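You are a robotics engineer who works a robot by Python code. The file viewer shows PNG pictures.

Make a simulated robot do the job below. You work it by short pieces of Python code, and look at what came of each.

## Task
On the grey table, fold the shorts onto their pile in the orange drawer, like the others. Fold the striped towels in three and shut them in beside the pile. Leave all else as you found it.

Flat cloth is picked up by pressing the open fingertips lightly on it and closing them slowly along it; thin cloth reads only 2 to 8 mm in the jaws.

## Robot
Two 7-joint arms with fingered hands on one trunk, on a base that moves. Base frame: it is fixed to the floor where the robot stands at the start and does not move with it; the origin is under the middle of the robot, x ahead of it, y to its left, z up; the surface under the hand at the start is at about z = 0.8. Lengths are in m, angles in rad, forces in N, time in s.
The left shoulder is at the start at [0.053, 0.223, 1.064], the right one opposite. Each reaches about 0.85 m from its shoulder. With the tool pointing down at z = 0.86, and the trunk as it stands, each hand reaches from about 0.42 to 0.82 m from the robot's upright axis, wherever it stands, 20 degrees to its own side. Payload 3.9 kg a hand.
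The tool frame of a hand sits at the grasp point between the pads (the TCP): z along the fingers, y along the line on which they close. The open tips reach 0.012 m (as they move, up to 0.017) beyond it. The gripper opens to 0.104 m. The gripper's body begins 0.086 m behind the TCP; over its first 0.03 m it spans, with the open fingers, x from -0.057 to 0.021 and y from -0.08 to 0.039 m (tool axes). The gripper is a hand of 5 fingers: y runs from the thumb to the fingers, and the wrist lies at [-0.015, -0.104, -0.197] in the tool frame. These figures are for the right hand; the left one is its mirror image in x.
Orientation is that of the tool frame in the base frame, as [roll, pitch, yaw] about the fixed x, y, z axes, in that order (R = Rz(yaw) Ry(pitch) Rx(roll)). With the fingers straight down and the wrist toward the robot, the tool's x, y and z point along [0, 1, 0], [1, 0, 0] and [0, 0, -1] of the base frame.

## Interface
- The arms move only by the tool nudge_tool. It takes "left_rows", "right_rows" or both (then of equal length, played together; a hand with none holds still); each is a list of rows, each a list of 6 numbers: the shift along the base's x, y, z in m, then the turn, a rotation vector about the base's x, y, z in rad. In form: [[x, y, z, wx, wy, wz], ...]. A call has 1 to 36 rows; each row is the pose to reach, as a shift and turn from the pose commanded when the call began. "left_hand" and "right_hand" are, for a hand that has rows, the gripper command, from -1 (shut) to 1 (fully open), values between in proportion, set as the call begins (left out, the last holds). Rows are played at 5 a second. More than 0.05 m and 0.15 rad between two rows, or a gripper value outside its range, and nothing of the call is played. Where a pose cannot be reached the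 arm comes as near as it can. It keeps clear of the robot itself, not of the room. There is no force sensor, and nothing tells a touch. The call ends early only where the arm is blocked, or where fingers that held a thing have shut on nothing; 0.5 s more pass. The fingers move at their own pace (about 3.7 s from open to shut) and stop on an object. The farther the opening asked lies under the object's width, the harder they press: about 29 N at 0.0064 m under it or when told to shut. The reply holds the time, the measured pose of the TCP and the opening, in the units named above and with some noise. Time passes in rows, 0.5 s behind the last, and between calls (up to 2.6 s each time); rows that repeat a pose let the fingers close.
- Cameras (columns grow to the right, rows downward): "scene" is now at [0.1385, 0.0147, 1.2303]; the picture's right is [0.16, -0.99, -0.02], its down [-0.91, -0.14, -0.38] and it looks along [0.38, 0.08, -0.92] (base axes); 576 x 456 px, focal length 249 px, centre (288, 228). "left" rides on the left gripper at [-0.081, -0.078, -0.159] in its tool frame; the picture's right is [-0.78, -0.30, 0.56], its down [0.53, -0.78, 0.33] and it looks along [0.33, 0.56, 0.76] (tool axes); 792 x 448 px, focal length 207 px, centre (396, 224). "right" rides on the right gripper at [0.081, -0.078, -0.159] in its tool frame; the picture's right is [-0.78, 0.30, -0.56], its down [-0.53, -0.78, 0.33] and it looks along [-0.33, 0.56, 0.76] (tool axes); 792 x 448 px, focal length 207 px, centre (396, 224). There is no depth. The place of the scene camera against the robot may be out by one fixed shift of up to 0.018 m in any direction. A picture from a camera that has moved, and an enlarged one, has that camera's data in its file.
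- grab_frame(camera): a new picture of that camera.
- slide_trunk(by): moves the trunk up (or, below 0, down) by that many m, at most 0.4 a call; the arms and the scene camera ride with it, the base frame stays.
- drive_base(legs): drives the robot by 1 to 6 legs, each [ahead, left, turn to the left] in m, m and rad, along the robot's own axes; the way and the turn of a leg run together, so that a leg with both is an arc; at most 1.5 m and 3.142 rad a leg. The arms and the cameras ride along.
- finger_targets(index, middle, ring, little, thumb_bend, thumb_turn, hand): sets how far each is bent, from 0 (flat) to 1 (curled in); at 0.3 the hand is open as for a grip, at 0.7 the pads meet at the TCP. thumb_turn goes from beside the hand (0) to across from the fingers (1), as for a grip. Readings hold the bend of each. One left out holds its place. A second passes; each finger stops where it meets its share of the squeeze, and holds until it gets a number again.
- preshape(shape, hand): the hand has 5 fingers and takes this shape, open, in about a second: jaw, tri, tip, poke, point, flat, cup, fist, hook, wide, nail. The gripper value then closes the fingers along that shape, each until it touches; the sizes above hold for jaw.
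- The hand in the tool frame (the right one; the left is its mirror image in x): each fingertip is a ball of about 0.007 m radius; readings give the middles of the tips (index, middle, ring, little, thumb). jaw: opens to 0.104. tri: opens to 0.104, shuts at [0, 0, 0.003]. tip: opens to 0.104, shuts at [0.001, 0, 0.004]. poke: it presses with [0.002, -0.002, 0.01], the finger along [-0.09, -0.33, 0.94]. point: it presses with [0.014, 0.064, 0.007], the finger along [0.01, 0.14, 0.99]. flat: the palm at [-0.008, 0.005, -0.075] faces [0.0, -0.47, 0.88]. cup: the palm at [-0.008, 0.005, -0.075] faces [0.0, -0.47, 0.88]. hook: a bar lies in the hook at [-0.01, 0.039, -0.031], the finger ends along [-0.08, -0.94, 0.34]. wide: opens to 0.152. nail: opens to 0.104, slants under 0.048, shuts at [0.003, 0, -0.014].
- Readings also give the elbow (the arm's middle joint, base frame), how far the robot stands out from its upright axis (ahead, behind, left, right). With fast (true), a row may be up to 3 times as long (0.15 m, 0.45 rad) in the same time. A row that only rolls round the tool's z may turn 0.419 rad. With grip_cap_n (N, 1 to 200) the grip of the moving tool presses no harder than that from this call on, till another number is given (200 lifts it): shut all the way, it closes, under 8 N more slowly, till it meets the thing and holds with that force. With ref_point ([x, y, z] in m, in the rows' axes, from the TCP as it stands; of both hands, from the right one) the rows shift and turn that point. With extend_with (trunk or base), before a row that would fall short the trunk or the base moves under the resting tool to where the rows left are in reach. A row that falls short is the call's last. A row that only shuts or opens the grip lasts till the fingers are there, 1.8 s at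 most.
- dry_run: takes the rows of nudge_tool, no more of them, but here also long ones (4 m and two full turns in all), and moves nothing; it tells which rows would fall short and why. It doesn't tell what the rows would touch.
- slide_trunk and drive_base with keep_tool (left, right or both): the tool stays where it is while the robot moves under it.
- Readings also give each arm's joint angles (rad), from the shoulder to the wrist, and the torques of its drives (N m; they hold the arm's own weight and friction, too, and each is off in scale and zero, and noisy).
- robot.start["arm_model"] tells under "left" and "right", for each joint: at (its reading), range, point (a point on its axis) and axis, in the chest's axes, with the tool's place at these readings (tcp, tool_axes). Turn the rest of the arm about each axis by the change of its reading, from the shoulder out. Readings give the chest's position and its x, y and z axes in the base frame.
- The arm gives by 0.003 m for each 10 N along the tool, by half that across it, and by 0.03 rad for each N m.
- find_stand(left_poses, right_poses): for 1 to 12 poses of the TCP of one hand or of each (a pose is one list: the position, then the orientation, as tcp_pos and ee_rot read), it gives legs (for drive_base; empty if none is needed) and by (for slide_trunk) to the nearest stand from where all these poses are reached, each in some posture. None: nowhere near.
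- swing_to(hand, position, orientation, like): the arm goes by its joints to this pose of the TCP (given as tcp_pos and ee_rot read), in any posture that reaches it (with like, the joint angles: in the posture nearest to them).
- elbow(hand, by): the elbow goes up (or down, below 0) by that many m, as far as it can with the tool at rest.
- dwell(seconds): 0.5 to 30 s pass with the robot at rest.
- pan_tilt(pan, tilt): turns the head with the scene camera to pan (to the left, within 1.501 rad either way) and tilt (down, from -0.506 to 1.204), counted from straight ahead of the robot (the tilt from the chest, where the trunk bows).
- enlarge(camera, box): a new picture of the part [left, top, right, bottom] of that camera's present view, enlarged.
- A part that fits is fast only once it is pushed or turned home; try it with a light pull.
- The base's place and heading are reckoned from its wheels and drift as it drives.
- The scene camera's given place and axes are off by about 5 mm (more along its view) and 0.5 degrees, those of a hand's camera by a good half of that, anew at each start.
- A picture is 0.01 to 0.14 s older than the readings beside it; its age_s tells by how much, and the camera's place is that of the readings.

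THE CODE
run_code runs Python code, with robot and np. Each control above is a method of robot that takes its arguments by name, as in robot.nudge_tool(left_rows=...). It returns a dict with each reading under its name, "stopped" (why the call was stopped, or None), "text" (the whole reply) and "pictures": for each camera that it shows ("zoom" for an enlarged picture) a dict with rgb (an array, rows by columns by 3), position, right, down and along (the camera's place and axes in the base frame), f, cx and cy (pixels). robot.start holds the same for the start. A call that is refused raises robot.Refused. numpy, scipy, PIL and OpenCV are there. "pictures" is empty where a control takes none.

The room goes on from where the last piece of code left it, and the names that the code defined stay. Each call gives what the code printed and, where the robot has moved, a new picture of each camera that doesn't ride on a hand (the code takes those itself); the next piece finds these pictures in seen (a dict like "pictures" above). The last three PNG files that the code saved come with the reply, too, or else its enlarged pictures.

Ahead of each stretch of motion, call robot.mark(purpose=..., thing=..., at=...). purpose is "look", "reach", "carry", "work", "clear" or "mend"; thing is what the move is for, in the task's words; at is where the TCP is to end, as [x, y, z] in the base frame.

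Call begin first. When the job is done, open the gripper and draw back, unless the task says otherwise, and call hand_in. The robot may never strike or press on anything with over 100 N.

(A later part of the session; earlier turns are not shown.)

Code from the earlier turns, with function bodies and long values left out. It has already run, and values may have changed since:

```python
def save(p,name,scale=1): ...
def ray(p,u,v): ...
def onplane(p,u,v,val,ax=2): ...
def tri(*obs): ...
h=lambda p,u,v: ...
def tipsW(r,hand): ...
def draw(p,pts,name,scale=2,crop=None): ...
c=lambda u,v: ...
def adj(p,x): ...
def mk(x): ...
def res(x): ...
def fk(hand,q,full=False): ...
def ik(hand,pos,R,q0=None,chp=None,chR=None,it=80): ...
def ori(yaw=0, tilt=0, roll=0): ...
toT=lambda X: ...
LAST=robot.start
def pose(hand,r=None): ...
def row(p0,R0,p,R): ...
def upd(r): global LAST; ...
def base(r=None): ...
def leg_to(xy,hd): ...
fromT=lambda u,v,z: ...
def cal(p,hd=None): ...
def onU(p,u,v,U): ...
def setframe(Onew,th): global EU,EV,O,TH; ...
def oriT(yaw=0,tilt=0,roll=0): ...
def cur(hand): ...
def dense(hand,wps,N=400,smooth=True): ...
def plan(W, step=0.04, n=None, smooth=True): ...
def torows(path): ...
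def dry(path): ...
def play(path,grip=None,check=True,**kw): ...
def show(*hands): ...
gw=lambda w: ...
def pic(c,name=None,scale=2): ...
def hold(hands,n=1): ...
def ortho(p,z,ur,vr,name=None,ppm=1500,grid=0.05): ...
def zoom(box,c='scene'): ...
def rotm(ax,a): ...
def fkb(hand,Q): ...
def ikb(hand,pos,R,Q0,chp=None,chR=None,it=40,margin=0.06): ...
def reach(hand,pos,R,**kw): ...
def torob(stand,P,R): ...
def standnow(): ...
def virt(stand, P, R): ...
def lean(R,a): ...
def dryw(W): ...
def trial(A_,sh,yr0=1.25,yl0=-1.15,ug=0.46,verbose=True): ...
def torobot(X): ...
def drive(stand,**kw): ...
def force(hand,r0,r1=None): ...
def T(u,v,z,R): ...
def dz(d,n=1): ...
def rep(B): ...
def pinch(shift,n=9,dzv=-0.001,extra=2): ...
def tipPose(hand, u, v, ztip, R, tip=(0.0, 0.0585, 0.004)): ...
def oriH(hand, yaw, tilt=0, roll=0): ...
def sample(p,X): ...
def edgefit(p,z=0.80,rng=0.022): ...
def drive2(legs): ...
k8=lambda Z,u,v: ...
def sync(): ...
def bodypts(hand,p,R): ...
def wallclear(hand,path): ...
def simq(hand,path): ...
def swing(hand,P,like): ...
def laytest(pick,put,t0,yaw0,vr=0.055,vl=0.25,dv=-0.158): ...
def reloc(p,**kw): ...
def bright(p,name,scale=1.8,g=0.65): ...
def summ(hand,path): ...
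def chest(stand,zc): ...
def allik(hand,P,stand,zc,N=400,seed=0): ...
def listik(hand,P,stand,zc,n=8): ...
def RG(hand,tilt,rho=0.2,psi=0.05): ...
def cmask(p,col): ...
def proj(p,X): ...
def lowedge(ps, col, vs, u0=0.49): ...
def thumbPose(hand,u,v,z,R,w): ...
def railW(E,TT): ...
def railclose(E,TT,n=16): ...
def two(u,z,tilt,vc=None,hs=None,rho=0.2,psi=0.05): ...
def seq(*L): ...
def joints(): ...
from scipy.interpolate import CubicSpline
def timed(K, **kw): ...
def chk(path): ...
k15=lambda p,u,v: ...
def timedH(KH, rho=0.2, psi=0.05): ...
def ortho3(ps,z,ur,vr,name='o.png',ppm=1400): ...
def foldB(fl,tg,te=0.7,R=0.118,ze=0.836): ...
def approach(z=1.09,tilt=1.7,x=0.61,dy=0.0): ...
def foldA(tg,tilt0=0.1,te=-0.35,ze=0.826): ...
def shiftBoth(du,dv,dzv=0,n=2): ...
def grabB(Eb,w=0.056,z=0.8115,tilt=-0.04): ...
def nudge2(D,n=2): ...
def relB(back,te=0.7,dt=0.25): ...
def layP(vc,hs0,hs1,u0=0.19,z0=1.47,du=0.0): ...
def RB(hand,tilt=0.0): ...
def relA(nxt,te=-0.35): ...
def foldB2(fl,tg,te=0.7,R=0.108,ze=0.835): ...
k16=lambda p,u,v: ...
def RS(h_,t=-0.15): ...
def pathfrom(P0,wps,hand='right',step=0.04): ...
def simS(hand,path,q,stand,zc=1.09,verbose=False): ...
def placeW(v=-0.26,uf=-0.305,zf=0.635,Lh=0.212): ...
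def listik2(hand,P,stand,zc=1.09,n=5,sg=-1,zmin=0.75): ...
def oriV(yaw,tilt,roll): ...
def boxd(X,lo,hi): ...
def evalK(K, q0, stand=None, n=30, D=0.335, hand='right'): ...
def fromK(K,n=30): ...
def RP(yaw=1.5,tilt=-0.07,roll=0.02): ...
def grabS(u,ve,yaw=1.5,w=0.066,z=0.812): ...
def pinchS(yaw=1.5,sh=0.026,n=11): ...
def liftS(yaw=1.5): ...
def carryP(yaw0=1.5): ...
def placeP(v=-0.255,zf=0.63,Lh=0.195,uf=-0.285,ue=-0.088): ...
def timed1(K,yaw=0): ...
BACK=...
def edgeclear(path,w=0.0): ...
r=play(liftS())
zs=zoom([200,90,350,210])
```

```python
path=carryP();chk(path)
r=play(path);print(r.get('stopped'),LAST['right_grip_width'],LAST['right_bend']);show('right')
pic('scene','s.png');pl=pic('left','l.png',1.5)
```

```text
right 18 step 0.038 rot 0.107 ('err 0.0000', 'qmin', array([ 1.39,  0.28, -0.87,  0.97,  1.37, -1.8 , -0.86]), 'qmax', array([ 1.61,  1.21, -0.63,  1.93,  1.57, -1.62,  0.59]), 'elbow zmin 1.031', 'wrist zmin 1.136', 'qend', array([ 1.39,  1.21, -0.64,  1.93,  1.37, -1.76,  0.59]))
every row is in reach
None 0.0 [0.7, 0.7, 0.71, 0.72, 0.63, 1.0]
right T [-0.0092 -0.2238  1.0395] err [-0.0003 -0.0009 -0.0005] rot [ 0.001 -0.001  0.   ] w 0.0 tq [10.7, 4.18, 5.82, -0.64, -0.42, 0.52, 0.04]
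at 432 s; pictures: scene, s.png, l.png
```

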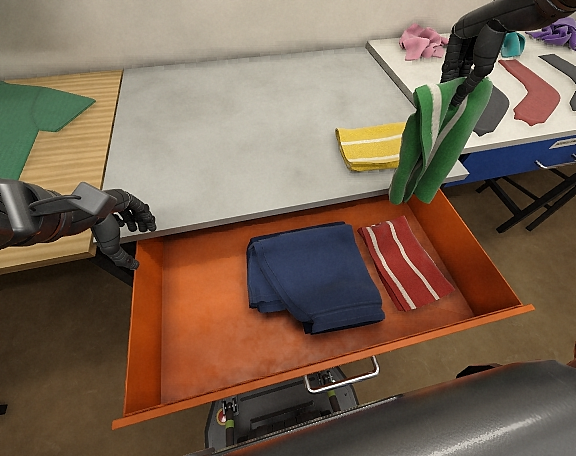

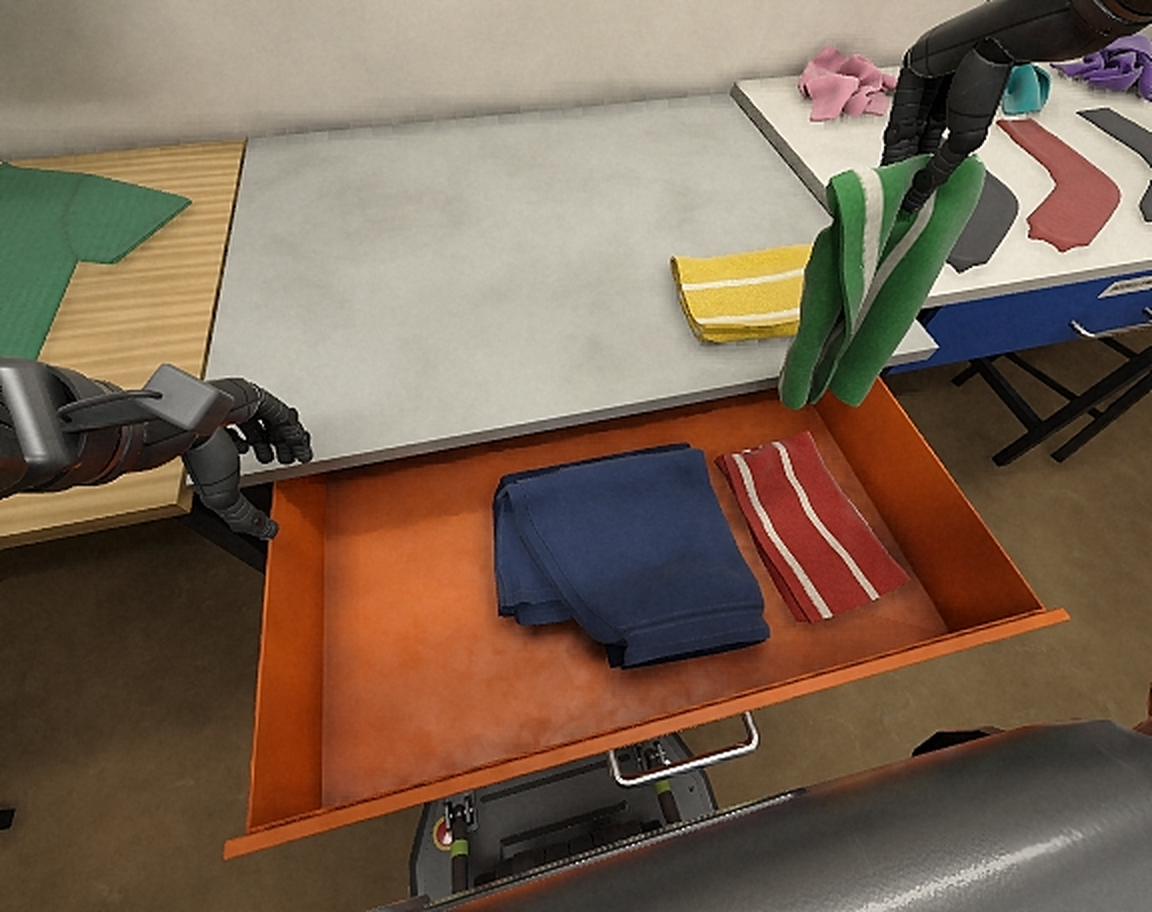

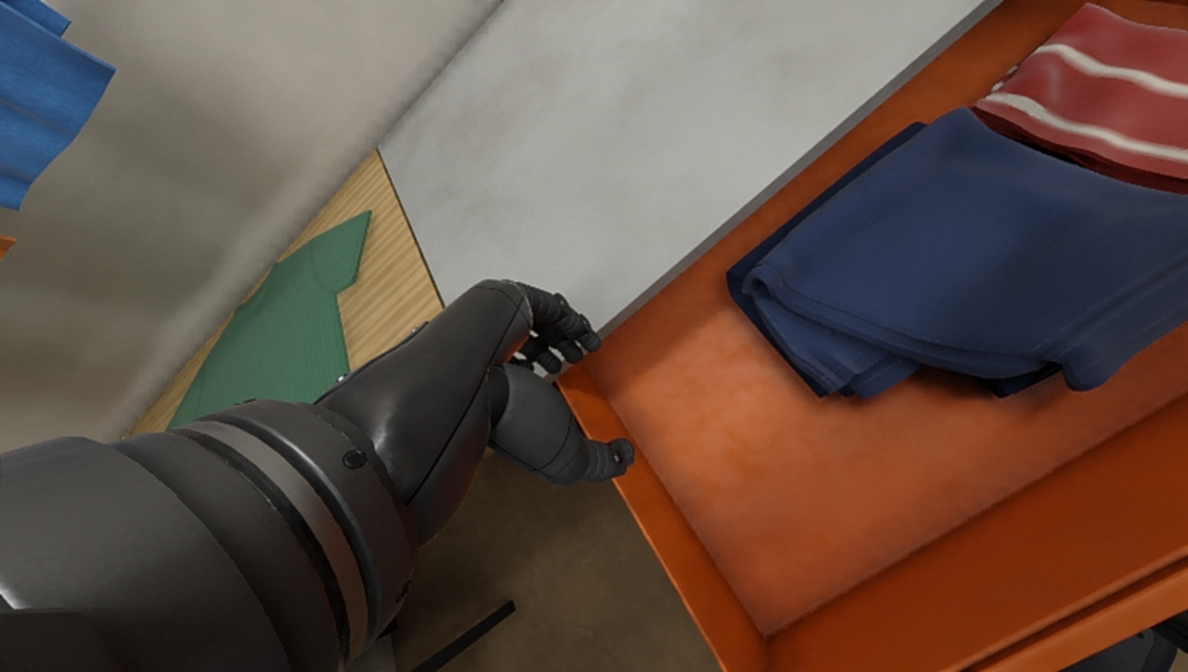

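```python
r=drive((-0.585,0.10,0));print(r.get('stopped'))
ps=pic('scene','s.png');reloc(ps);show('right')
pl=pic('left','l.png',1.5);pr=pic('right','r.png',1.5)
```

```text
leg [-0.126 -0.037 -0.004] stand [-0.5857  0.1032  0.0092]
None
front n 36 du 0.0023 slope -0.0042 left 18 -0.0 right 12 -0.0058
stand [-0.5875  0.1056  0.005 ]
right T [-0.1367 -0.2607  1.0397] err [0. 0. 0.] rot [0. 0. 0.] w 0.0 tq [10.24, 3.99, 6.08, -0.78, -0.41, 0.53, 0.06]
at 437 s; pictures: scene, s.png, l.png, r.png
```

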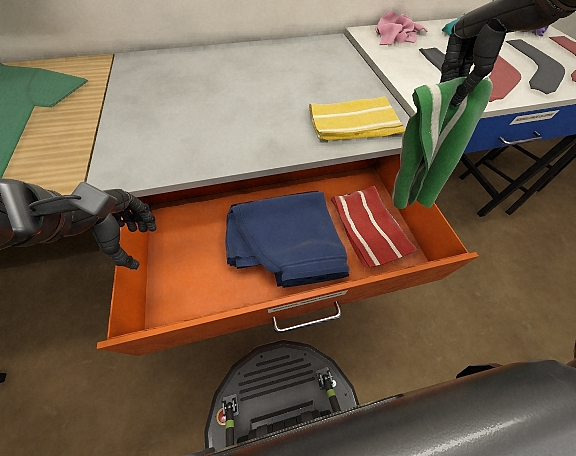

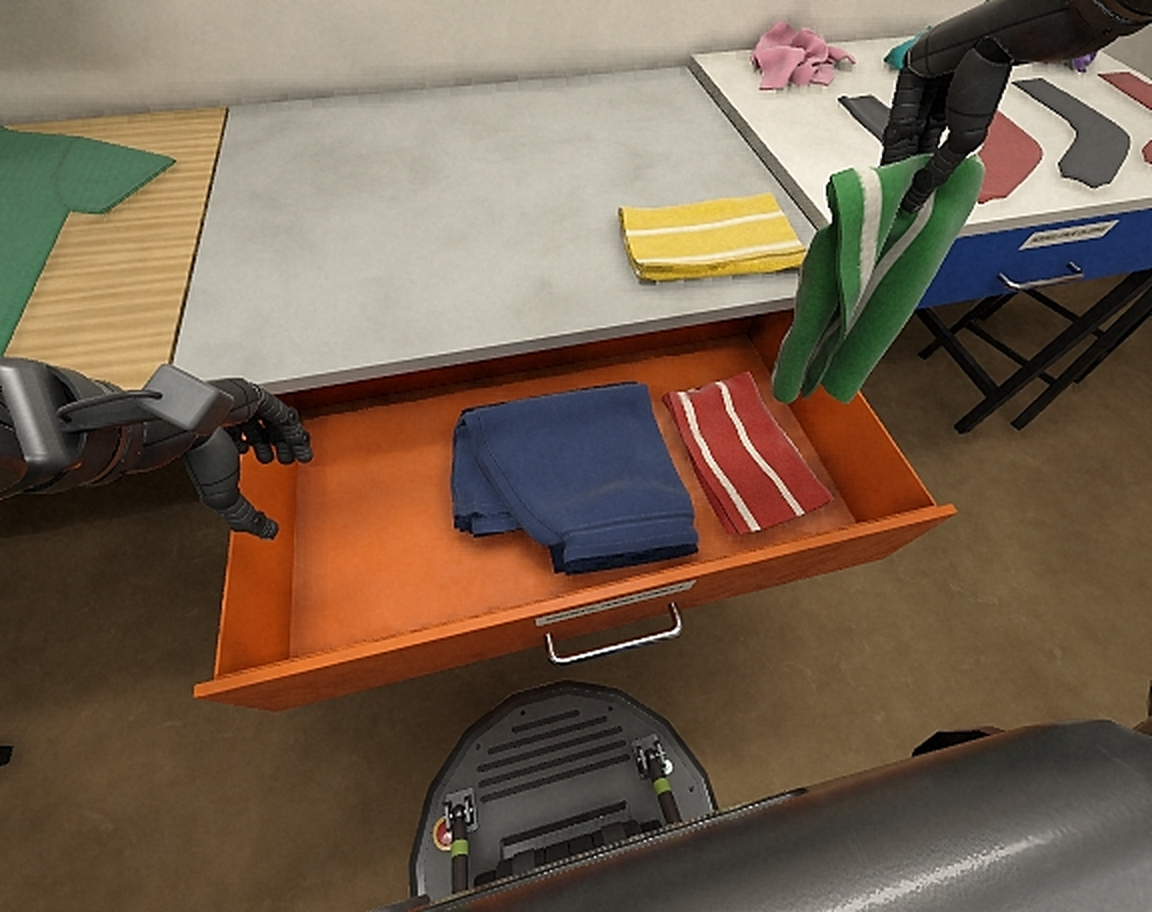

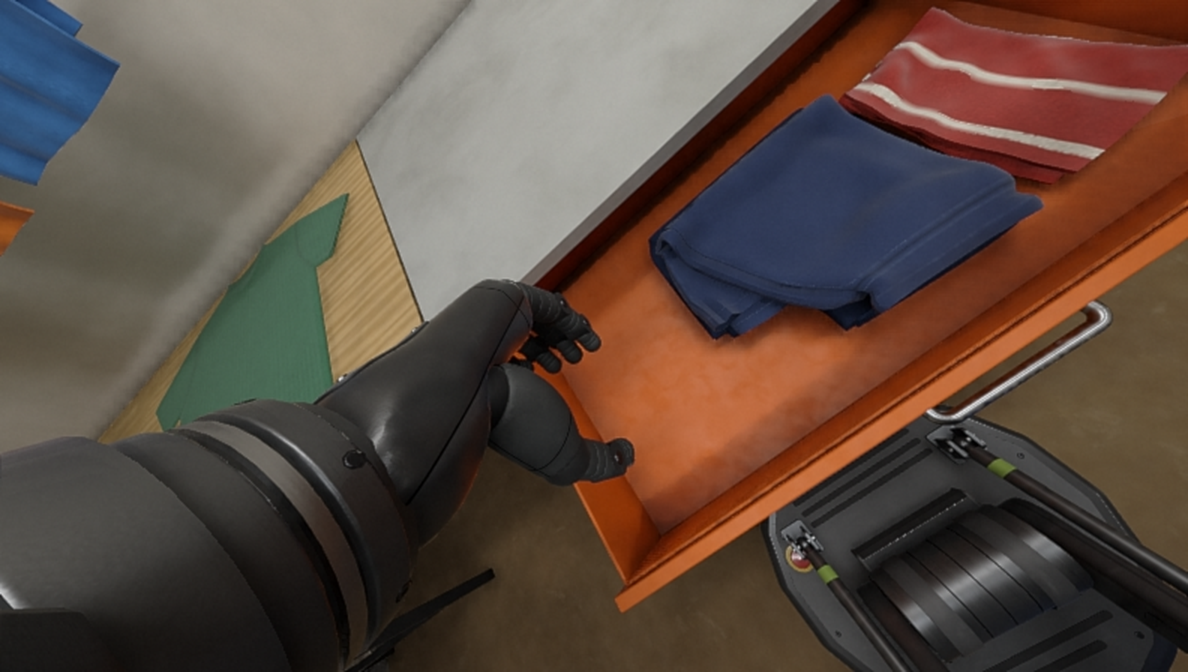

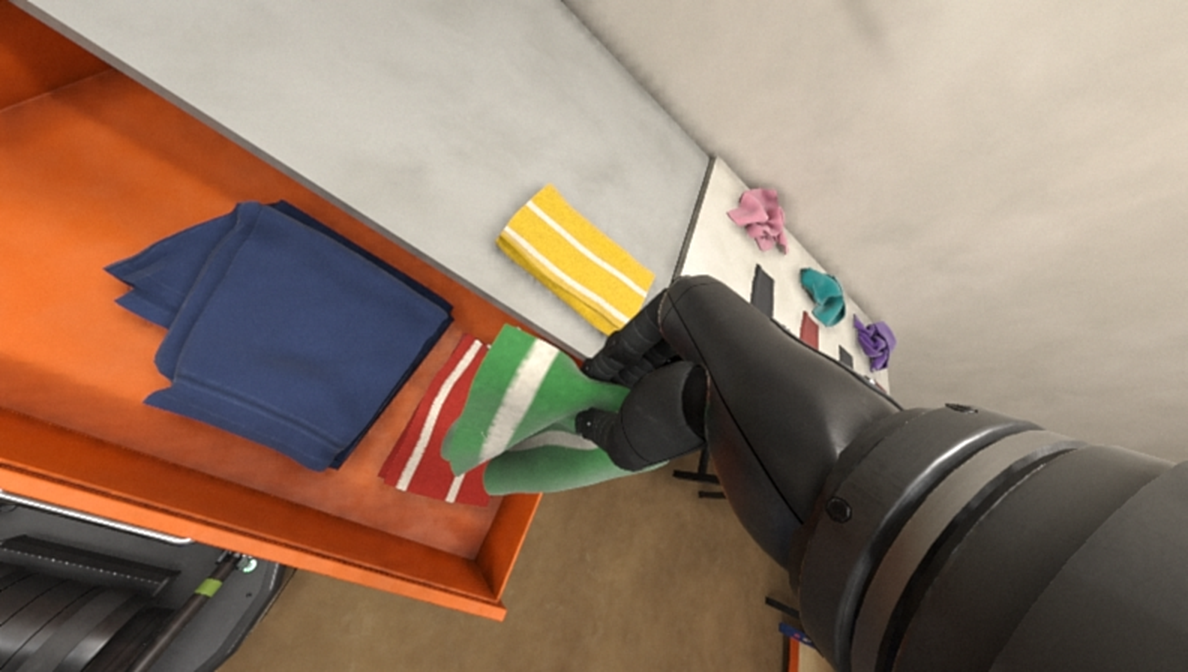

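```python
zs=zoom([360,60,520,220]);save(zs,'z.png',1.6)
zr=zoom([260,190,460,350],'right');save(zr,'zr.png',1.4)
z2=zoom([300,160,460,290])
ortho3([z2,pl],0.648,(-0.36,0.08),(-0.42,-0.10),'o.png',ppm=1500)
print(zs['rgb'].shape,zr['rgb'].shape)
```

```text
(456, 576, 3) (448, 792, 3)
at 438 s; pictures: z.png, zr.png, o.png
```

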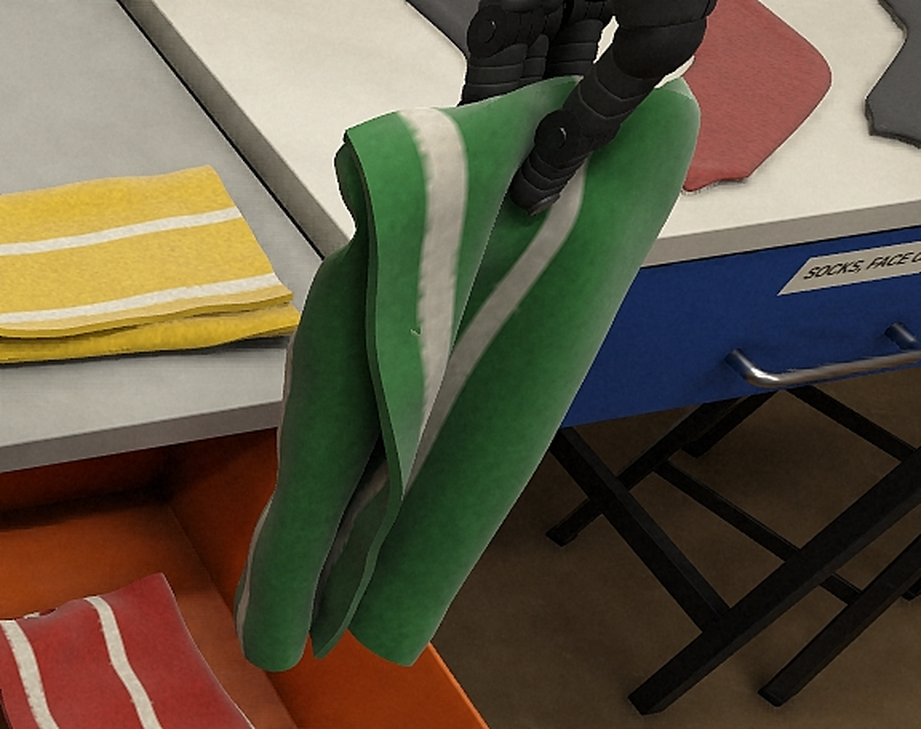

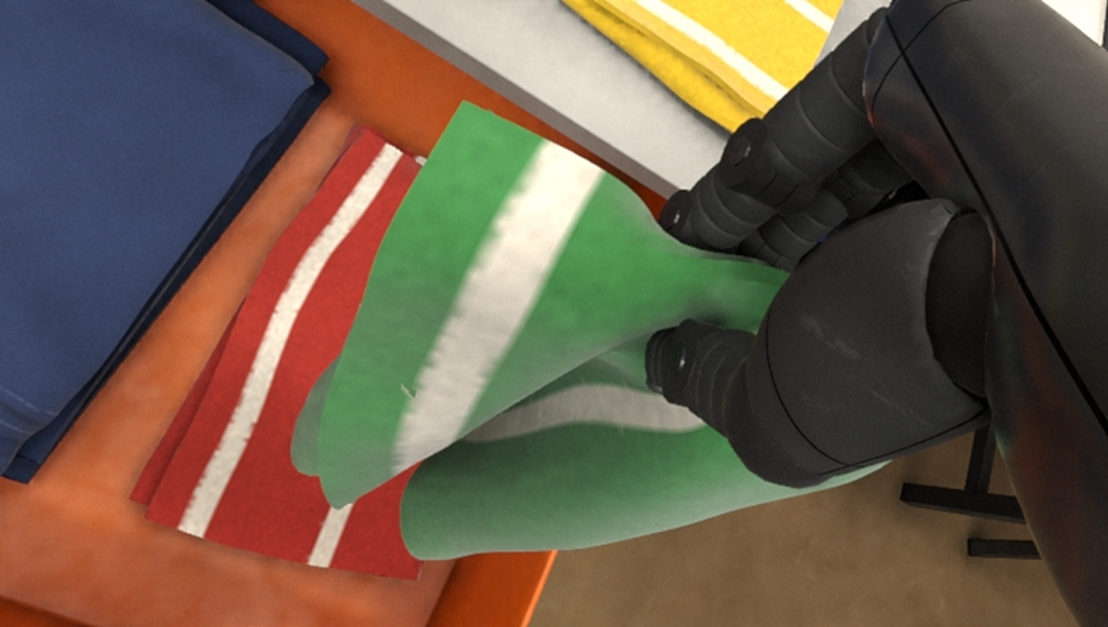

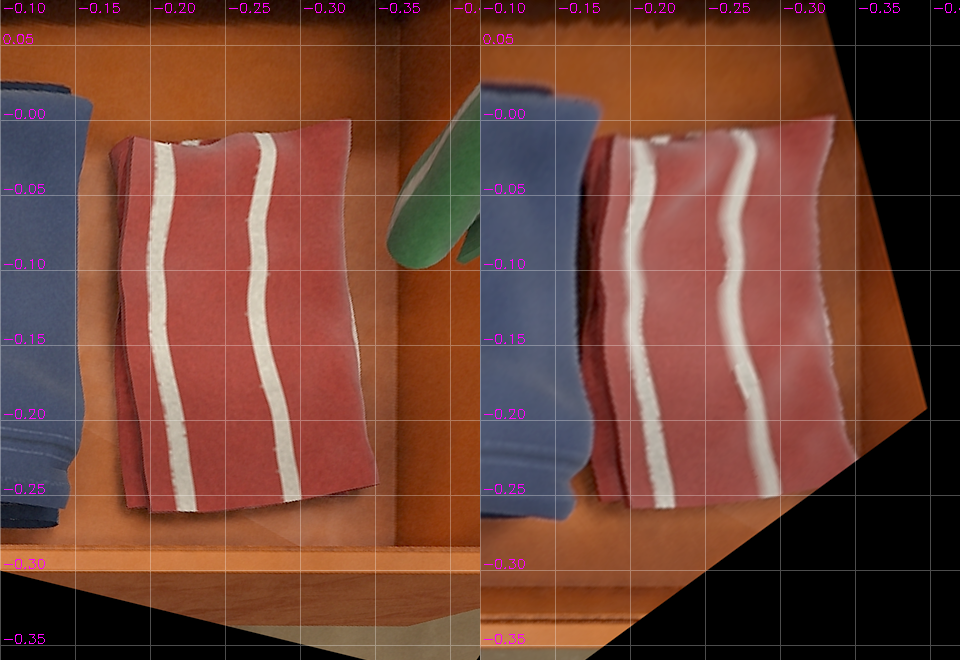

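```python
for a,b in [((285,668),(308,473)),((318,657),(340,507)),((412,665),(420,558)),((345,132),(463,100))]:
    x,e=tri((zs,a[0]/1.6,a[1]/1.6),(zr,b[0]/1.4,b[1]/1.4));print(toT(x),(toT(x)-toT(cur('right')[0])).round(3),e)
# the flap corner also from the earlier stand
save(zoom([560,0,792,130],'left'),'l.png')
```

```text
[-0.2062 -0.2344  0.838 ] [-0.069  0.026 -0.202] [0.0004, 0.0004]
[-0.2106 -0.248   0.8468] [-0.074  0.013 -0.193] [0.0022, 0.0022]
[-0.2198 -0.2897  0.8421] [-0.083 -0.029 -0.198] [0.002, 0.002]
[-0.1326 -0.1951  1.0556] [0.004 0.066 0.016] [0.0006, 0.0006]
at 438 s; pictures: l.png
```

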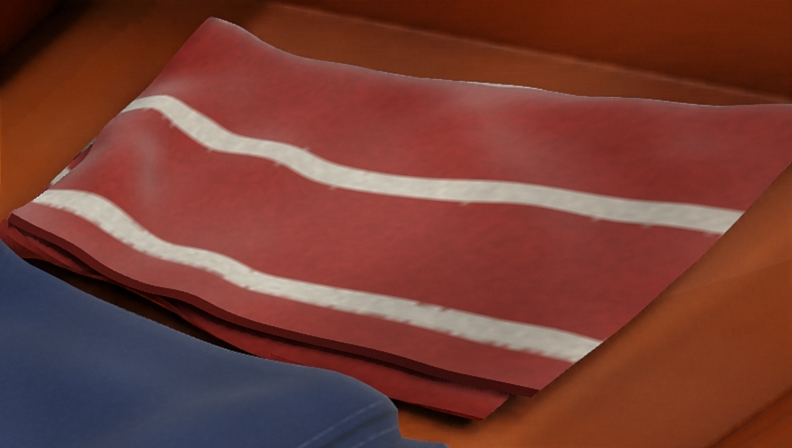

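```python
p0=toT(cur('right')[0])
path=timed1([(0,*p0,-0.1),(1.0,-0.208,-0.262,0.96,-0.1),(1.8,-0.226,-0.262,0.875,-0.1),(2.4,-0.203,-0.261,0.846,-0.1),(3.0,-0.16,-0.258,0.826,-0.1),(3.8,-0.125,-0.255,0.80,-0.1)])
chk(path);print(edgeclear(path['right']),wallclear('right',path['right']))
r=play(path);print(r.get('stopped'));show('right')
zs=zoom([300,140,470,290]);save(zs,'z.png',1.5);zl=zoom([480,0,792,200],'left');save(zl,'l.png',1.3);pr=pic('right','r.png',1.5)
```

```text
right 19 step 0.029 rot 0.006 ('err 0.0000', 'qmin', array([ 0.87,  1.22, -0.9 ,  1.95,  1.02, -1.76,  0.59]), 'qmax', array([ 1.35,  1.75, -0.58,  2.35,  1.46, -0.99,  0.81]), 'elbow zmin 1.023', 'wrist zmin 1.006', 'qend', array([ 0.88,  1.32, -0.9 ,  2.  ,  1.02, -1.09,  0.72]))
every row is in reach
0.072 {'wrist': np.float64(0.216), 'cam': np.float64(0.226), 'thumb': np.float64(0.124), 'thumbbase': np.float64(0.163), 'heel': np.float64(0.196)}
None
right T [-0.1258 -0.2543  0.7996] err [-0.0007  0.0008 -0.0004] rot [0.001 0.002 0.   ] w 0.0 tq [9.52, 9.56, 7.28, 1.26, -0.5, 0.46, 0.07]
at 442 s; pictures: scene, z.png, l.png, r.png
```

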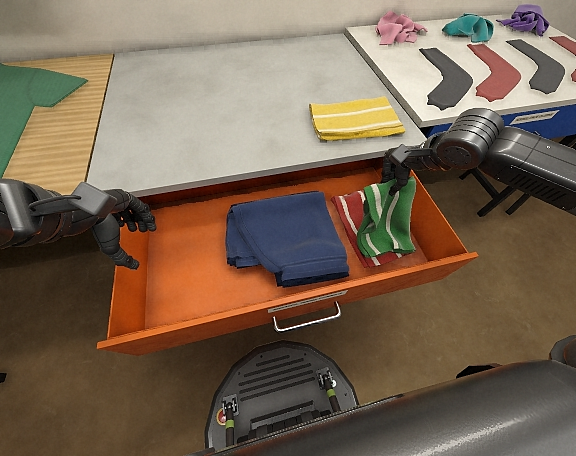

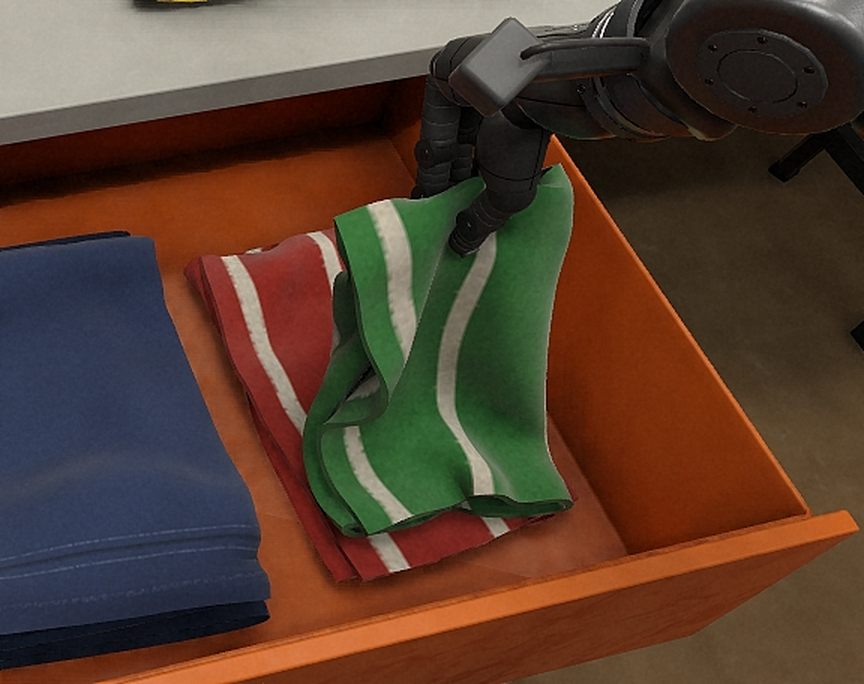

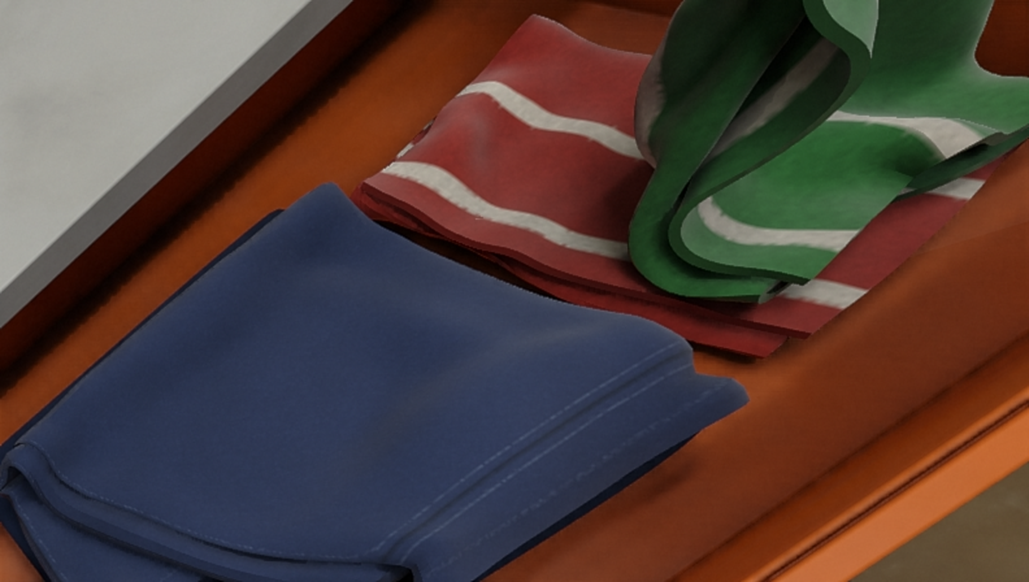

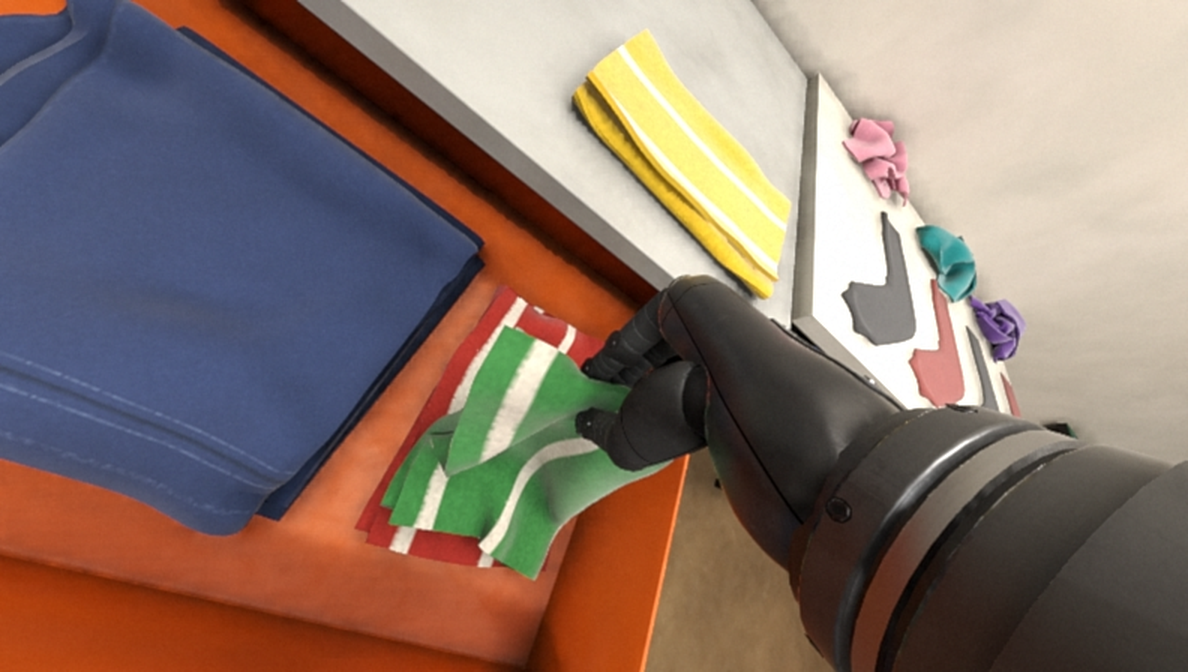

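```python
ortho3([zs,zl,pr],0.66,(-0.33,0.03),(-0.40,-0.13),'o.png',ppm=1500)
```

```text
at 442 s; pictures: o.png
```

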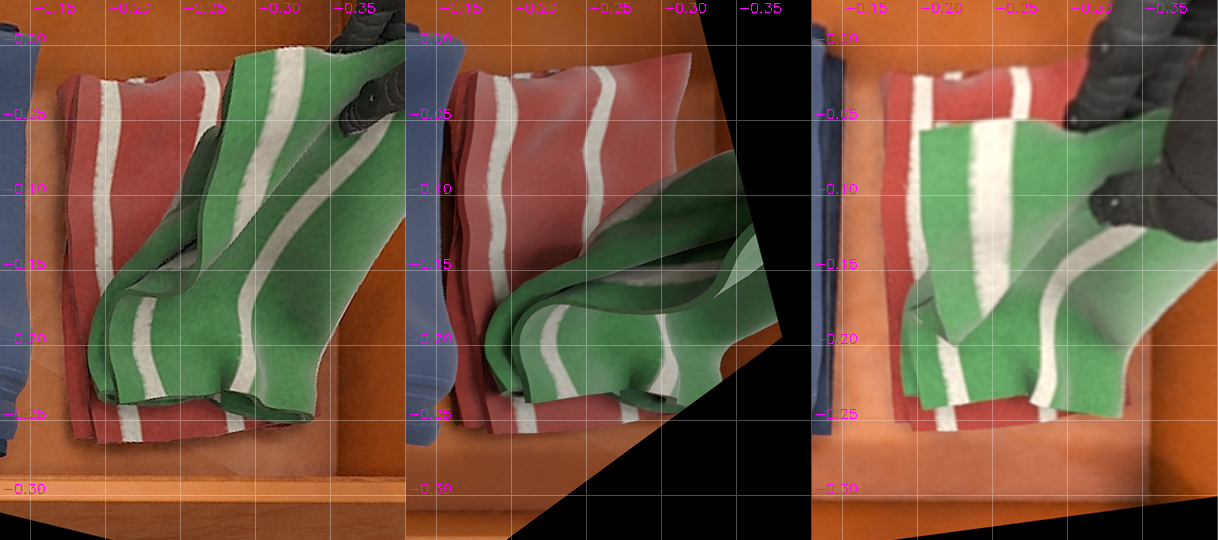

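```python
p0=toT(cur('right')[0])
path=timed1([(0,*p0,-0.1),(0.8,-0.095,-0.251,0.768,-0.03),(1.5,-0.068,-0.248,0.725,0.08),(2.2,-0.054,-0.246,0.695,0.16)])
chk(path);print(edgeclear(path['right']),edgeclear(path['right'][-1:],0.062),wallclear('right',path['right']))
assert edgeclear(path['right'])>0.008
r=play(path);print(r.get('stopped'));show('right')
zs=zoom([300,140,470,290]);save(zs,'z.png',1.5);zl=zoom([480,0,792,200],'left');save(zl,'l.png',1.3);pr=pic('right','r.png',1.5)
```

```text
right 11 step 0.016 rot 0.033 ('err 0.0000', 'qmin', array([ 0.67,  1.09, -0.94,  1.74,  0.5 , -1.08,  0.72]), 'qmax', array([ 0.87,  1.31, -0.89,  1.99,  1.  , -0.7 ,  0.9 ]), 'elbow zmin 0.950', 'wrist zmin 0.873', 'qend', array([ 0.67,  1.09, -0.93,  1.74,  0.5 , -0.7 ,  0.9 ]))
every row is in reach
0.016 0.016 {'wrist': np.float64(0.138), 'cam': np.float64(0.184), 'thumb': np.float64(0.191), 'thumbbase': np.float64(0.195), 'heel': np.float64(0.194)}
None
right T [-0.0541 -0.2459  0.6949] err [-0.0001  0.0001 -0.0001] rot [-0.003 -0.     0.003] w 0.0 tq [9.62, 9.32, 6.89, 2.15, -0.47, 0.6, 0.02]
at 445 s; pictures: scene, z.png, l.png, r.png
```

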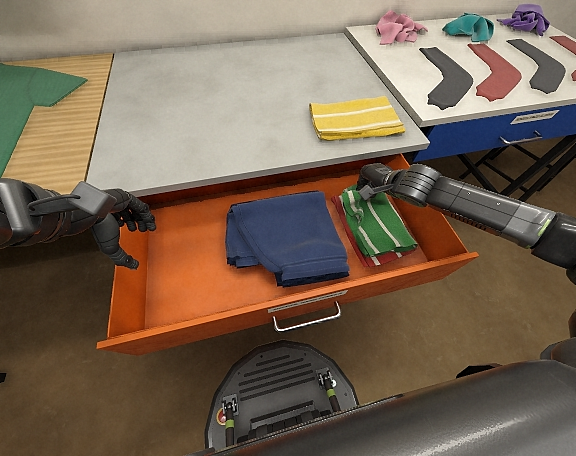

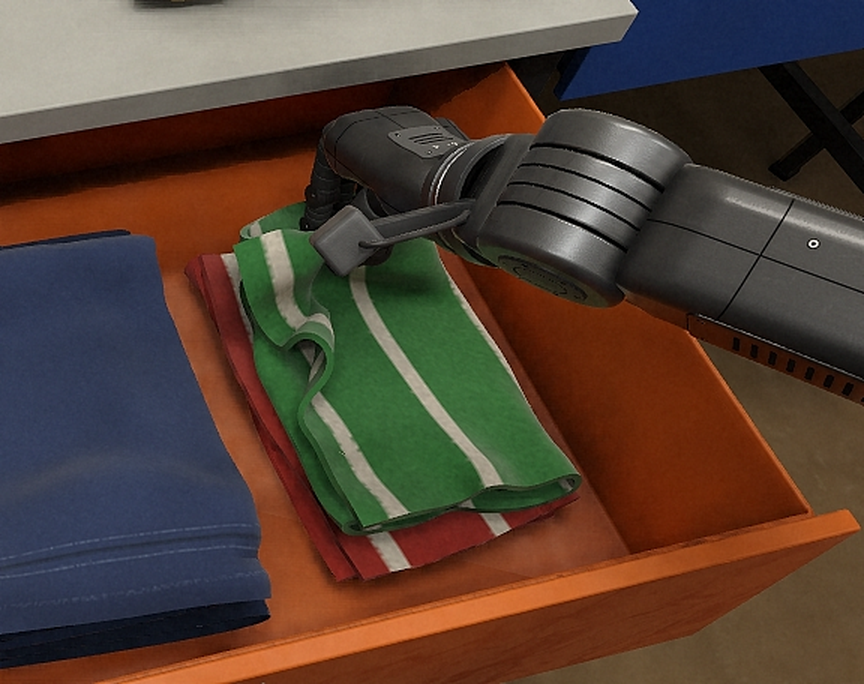

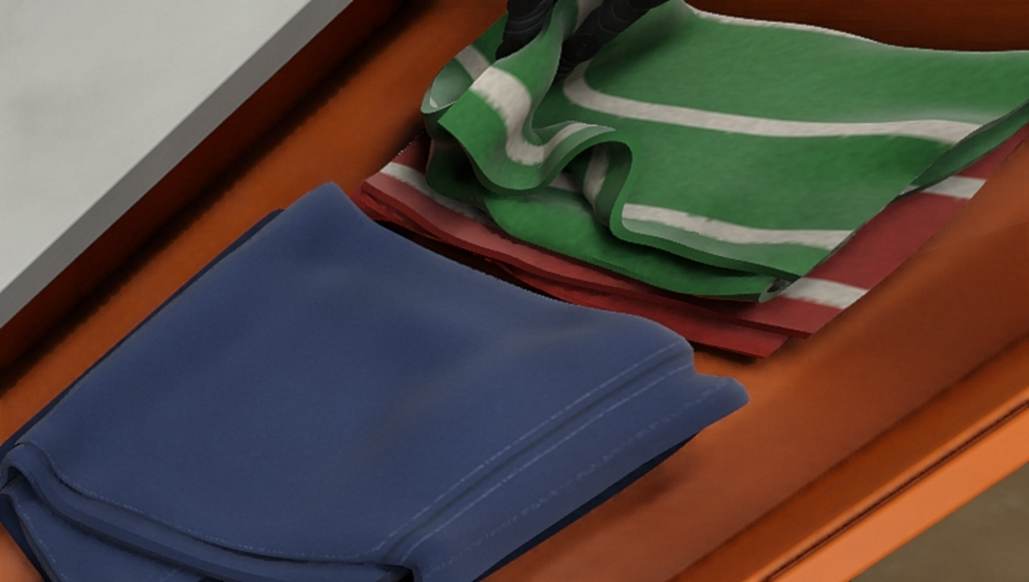

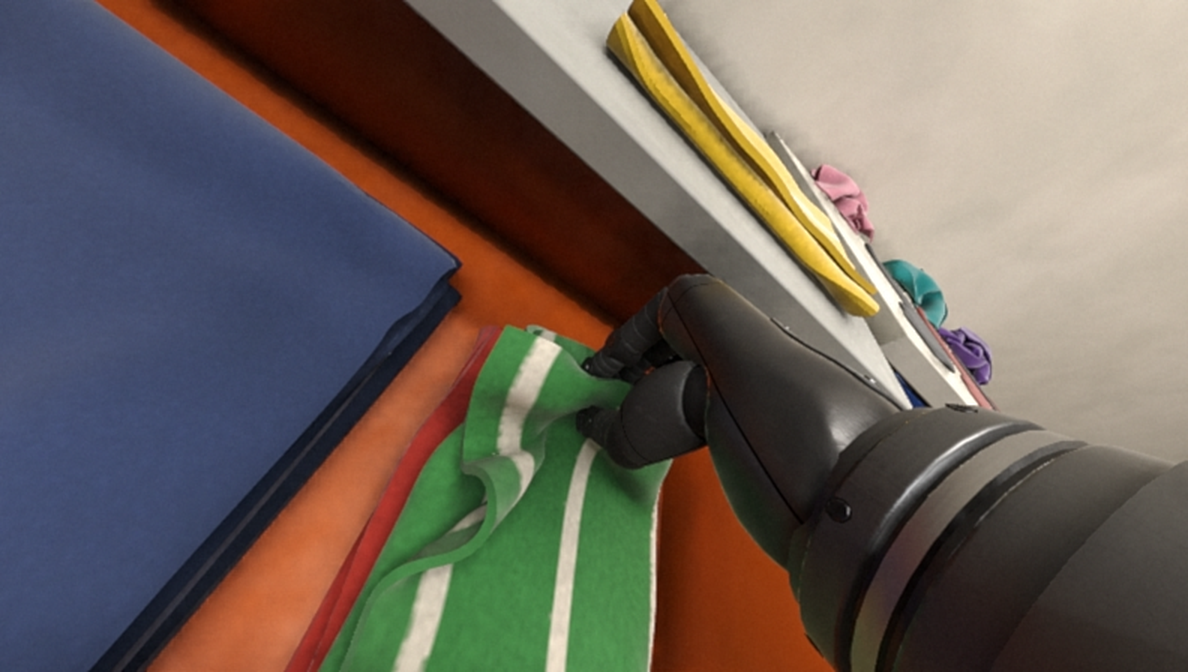

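```python
def timed2(K):
    K=np.array(K,float);cs=CubicSpline(K[:,0],K[:,1:],bc_type='clamped');n=int(round(K[-1,0]*5))
    return {'right':[T(*cs(t)[:3],RP(cs(t)[4],cs(t)[3])) for t in np.arange(1,n+1)/5]}
print(BACK.round(3))
p0=toT(cur('right')[0])
path=timed2([(0,*p0,0.16,0),(1.4,-0.040,-0.246,0.688,0.30,-0.28)])
chk(path);print(edgeclear(path['right']),edgeclear(path['right'][-1:],0.062),wallclear('right',path['right']))
for k_,(X,r_) in bodypts('right',*path['right'][-1]).items(): print(k_,X,r_)
```

```text
[[-0.043  0.052 -0.012]
 [ 0.     0.02   0.   ]
 [ 0.     0.04  -0.04 ]
 [ 0.     0.05  -0.07 ]
 [ 0.     0.039 -0.1  ]
 [ 0.     0.02  -0.125]
 [ 0.    -0.005 -0.15 ]
 [ 0.    -0.04  -0.2  ]]
right 7 step 0.003 rot 0.067 ('err 0.0000', 'qmin', array([ 0.56,  0.96, -0.96,  1.75,  0.05, -0.92,  0.95]), 'qmax', array([ 0.69,  1.1 , -0.85,  1.77,  0.47, -0.71,  1.31]), 'elbow zmin 0.909', 'wrist zmin 0.845', 'qend', array([ 0.56,  0.96, -0.85,  1.77,  0.05, -0.92,  1.31]))
every row is in reach
0.016 0.016 {'wrist': np.float64(0.118), 'cam': np.float64(0.184), 'thumb': np.float64(0.26), 'thumbbase': np.float64(0.224), 'heel': np.float64(0.188)}
wrist [-0.1966 -0.2207  0.8451] 0.06
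cam [-0.1357 -0.1375  0.8184] 0.03
thumb [-0.0759 -0.2356  0.6733] 0.008
thumbbase [-0.1062 -0.2284  0.7401] 0.022
heel [-0.133  -0.2407  0.7956] 0.04
at 445 s; pictures: scene
```

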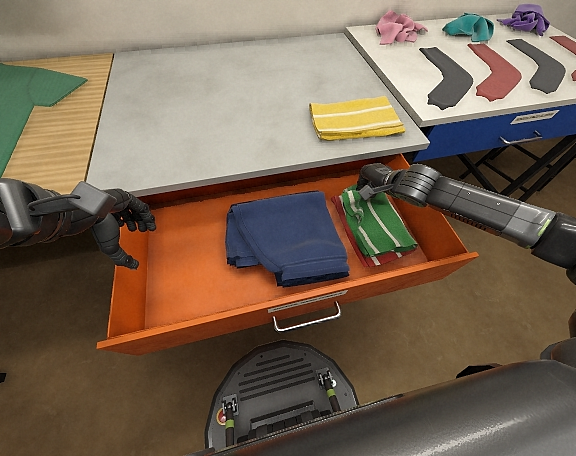

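```python
r=play(path);print(r.get('stopped'));show('right')
zs=zoom([300,140,470,290]);save(zs,'z.png',1.5);zl=zoom([480,0,792,200],'left');save(zl,'l.png',1.3);pr=pic('right','r.png',1.5)
```

```text
None
right T [-0.0403 -0.2458  0.6881] err [-0.0003  0.0002  0.0001] rot [-0.     0.002 -0.003] w 0.0 tq [10.55, 8.85, 6.44, 3.22, -0.75, 0.16, 0.08]
at 447 s; pictures: scene, z.png, l.png, r.png
```

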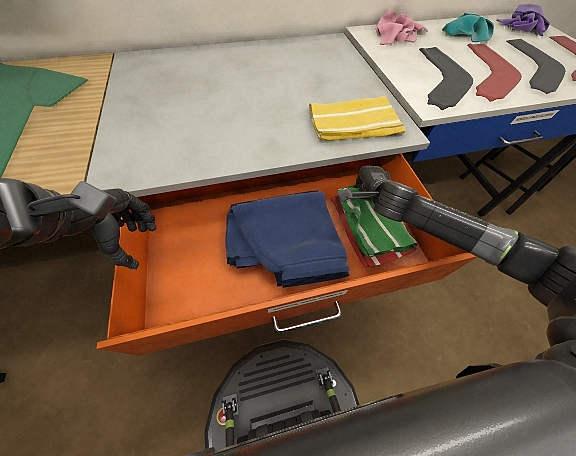

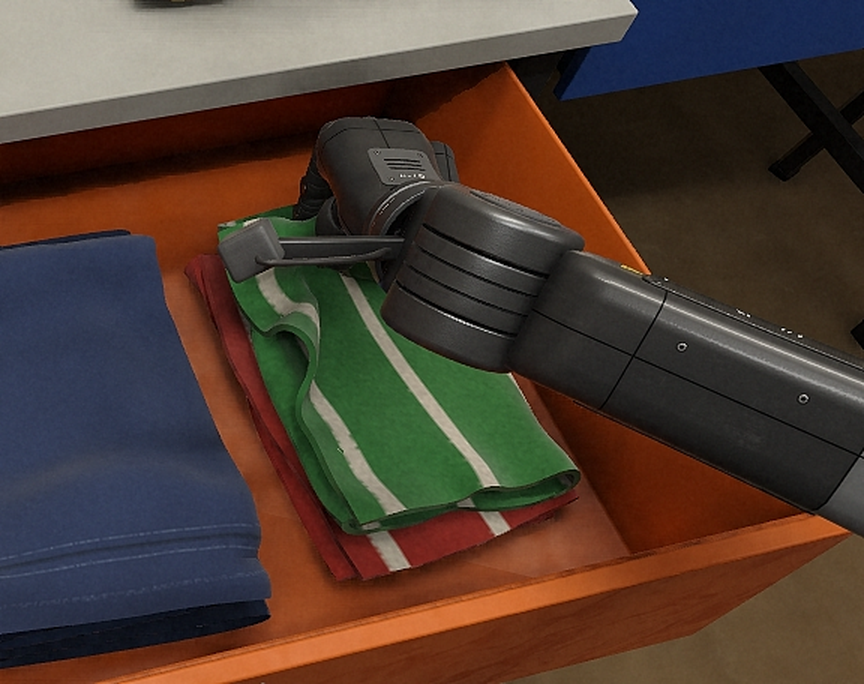

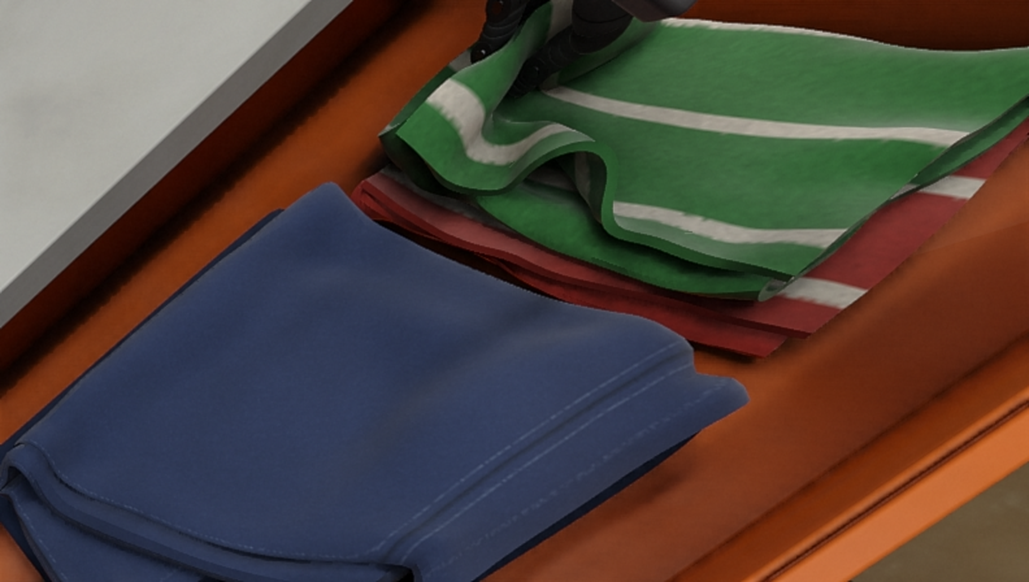

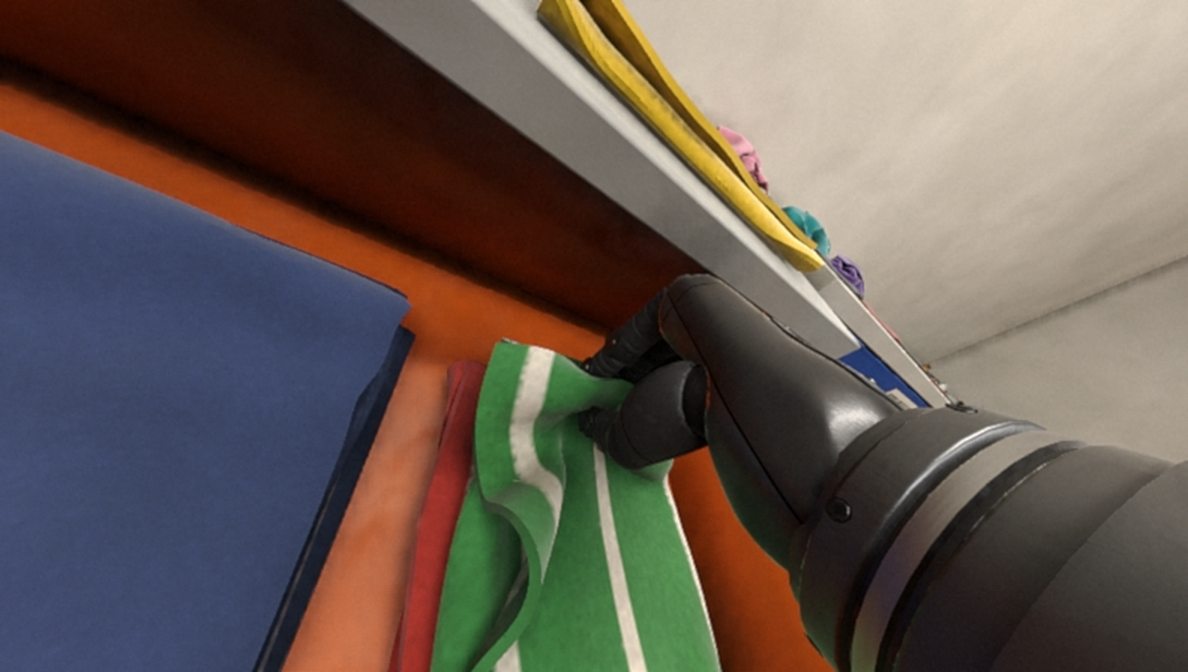

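```python
robot.mark(purpose='clear',thing='green striped towel',at=list(map(float,fromT(-0.05,-0.246,0.712))))
p0=toT(cur('right')[0])
path=timed2([(0,*p0,0.30,-0.28),(1.0,-0.040,-0.246,0.694,0.30,-0.26),(2.2,-0.043,-0.246,0.708,0.32,-0.22)])
print(edgeclear(path['right'],0.062));assert edgeclear(path['right'],0.062)>0.007
r=play(path,{'right':gw(0.062)});print(r.get('stopped'));show('right');print(LAST['right_bend'])
zs=zoom([300,140,470,290]);save(zs,'z.png',1.5);zl=zoom([480,0,792,200],'left');save(zl,'l.png',1.3);pr=pic('right','r.png',1.5)
```

```text
0.006
Traceback (most recent call last):
  File "code189", line 4, in <module>
    print(edgeclear(path['right'],0.062));assert edgeclear(path['right'],0.062)>0.007
                                                 ^^^^^^^^^^^^^^^^^^^^^^^^^^^^^^^^^^^^
AssertionError
at 447 s; pictures: none, as the robot has not moved
```

```python
path=timed2([(0,*p0,0.30,-0.28),(1.0,-0.040,-0.246,0.693,0.31,-0.26),(2.2,-0.046,-0.246,0.707,0.35,-0.22)])
print(edgeclear(path['right'],0.062));assert edgeclear(path['right'],0.062)>0.008
r=play(path,{'right':gw(0.062)});print(r.get('stopped'));show('right');print(LAST['right_bend'])
zs=zoom([300,140,470,290]);save(zs,'z.png',1.5);zl=zoom([480,0,792,200],'left');save(zl,'l.png',1.3);pr=pic('right','r.png',1.5)
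```

```text
0.01
None
right T [-0.0465 -0.246   0.7075] err [-0.0005  0.0001  0.0005] rot [-0.002  0.003 -0.001] w 0.062 tq [8.61, 9.69, 6.49, 3.51, -0.73, 0.2, 0.01]
[0.46, 0.46, 0.46, 0.47, 0.46, 0.99]
at 450 s; pictures: scene, z.png, l.png, r.png
```

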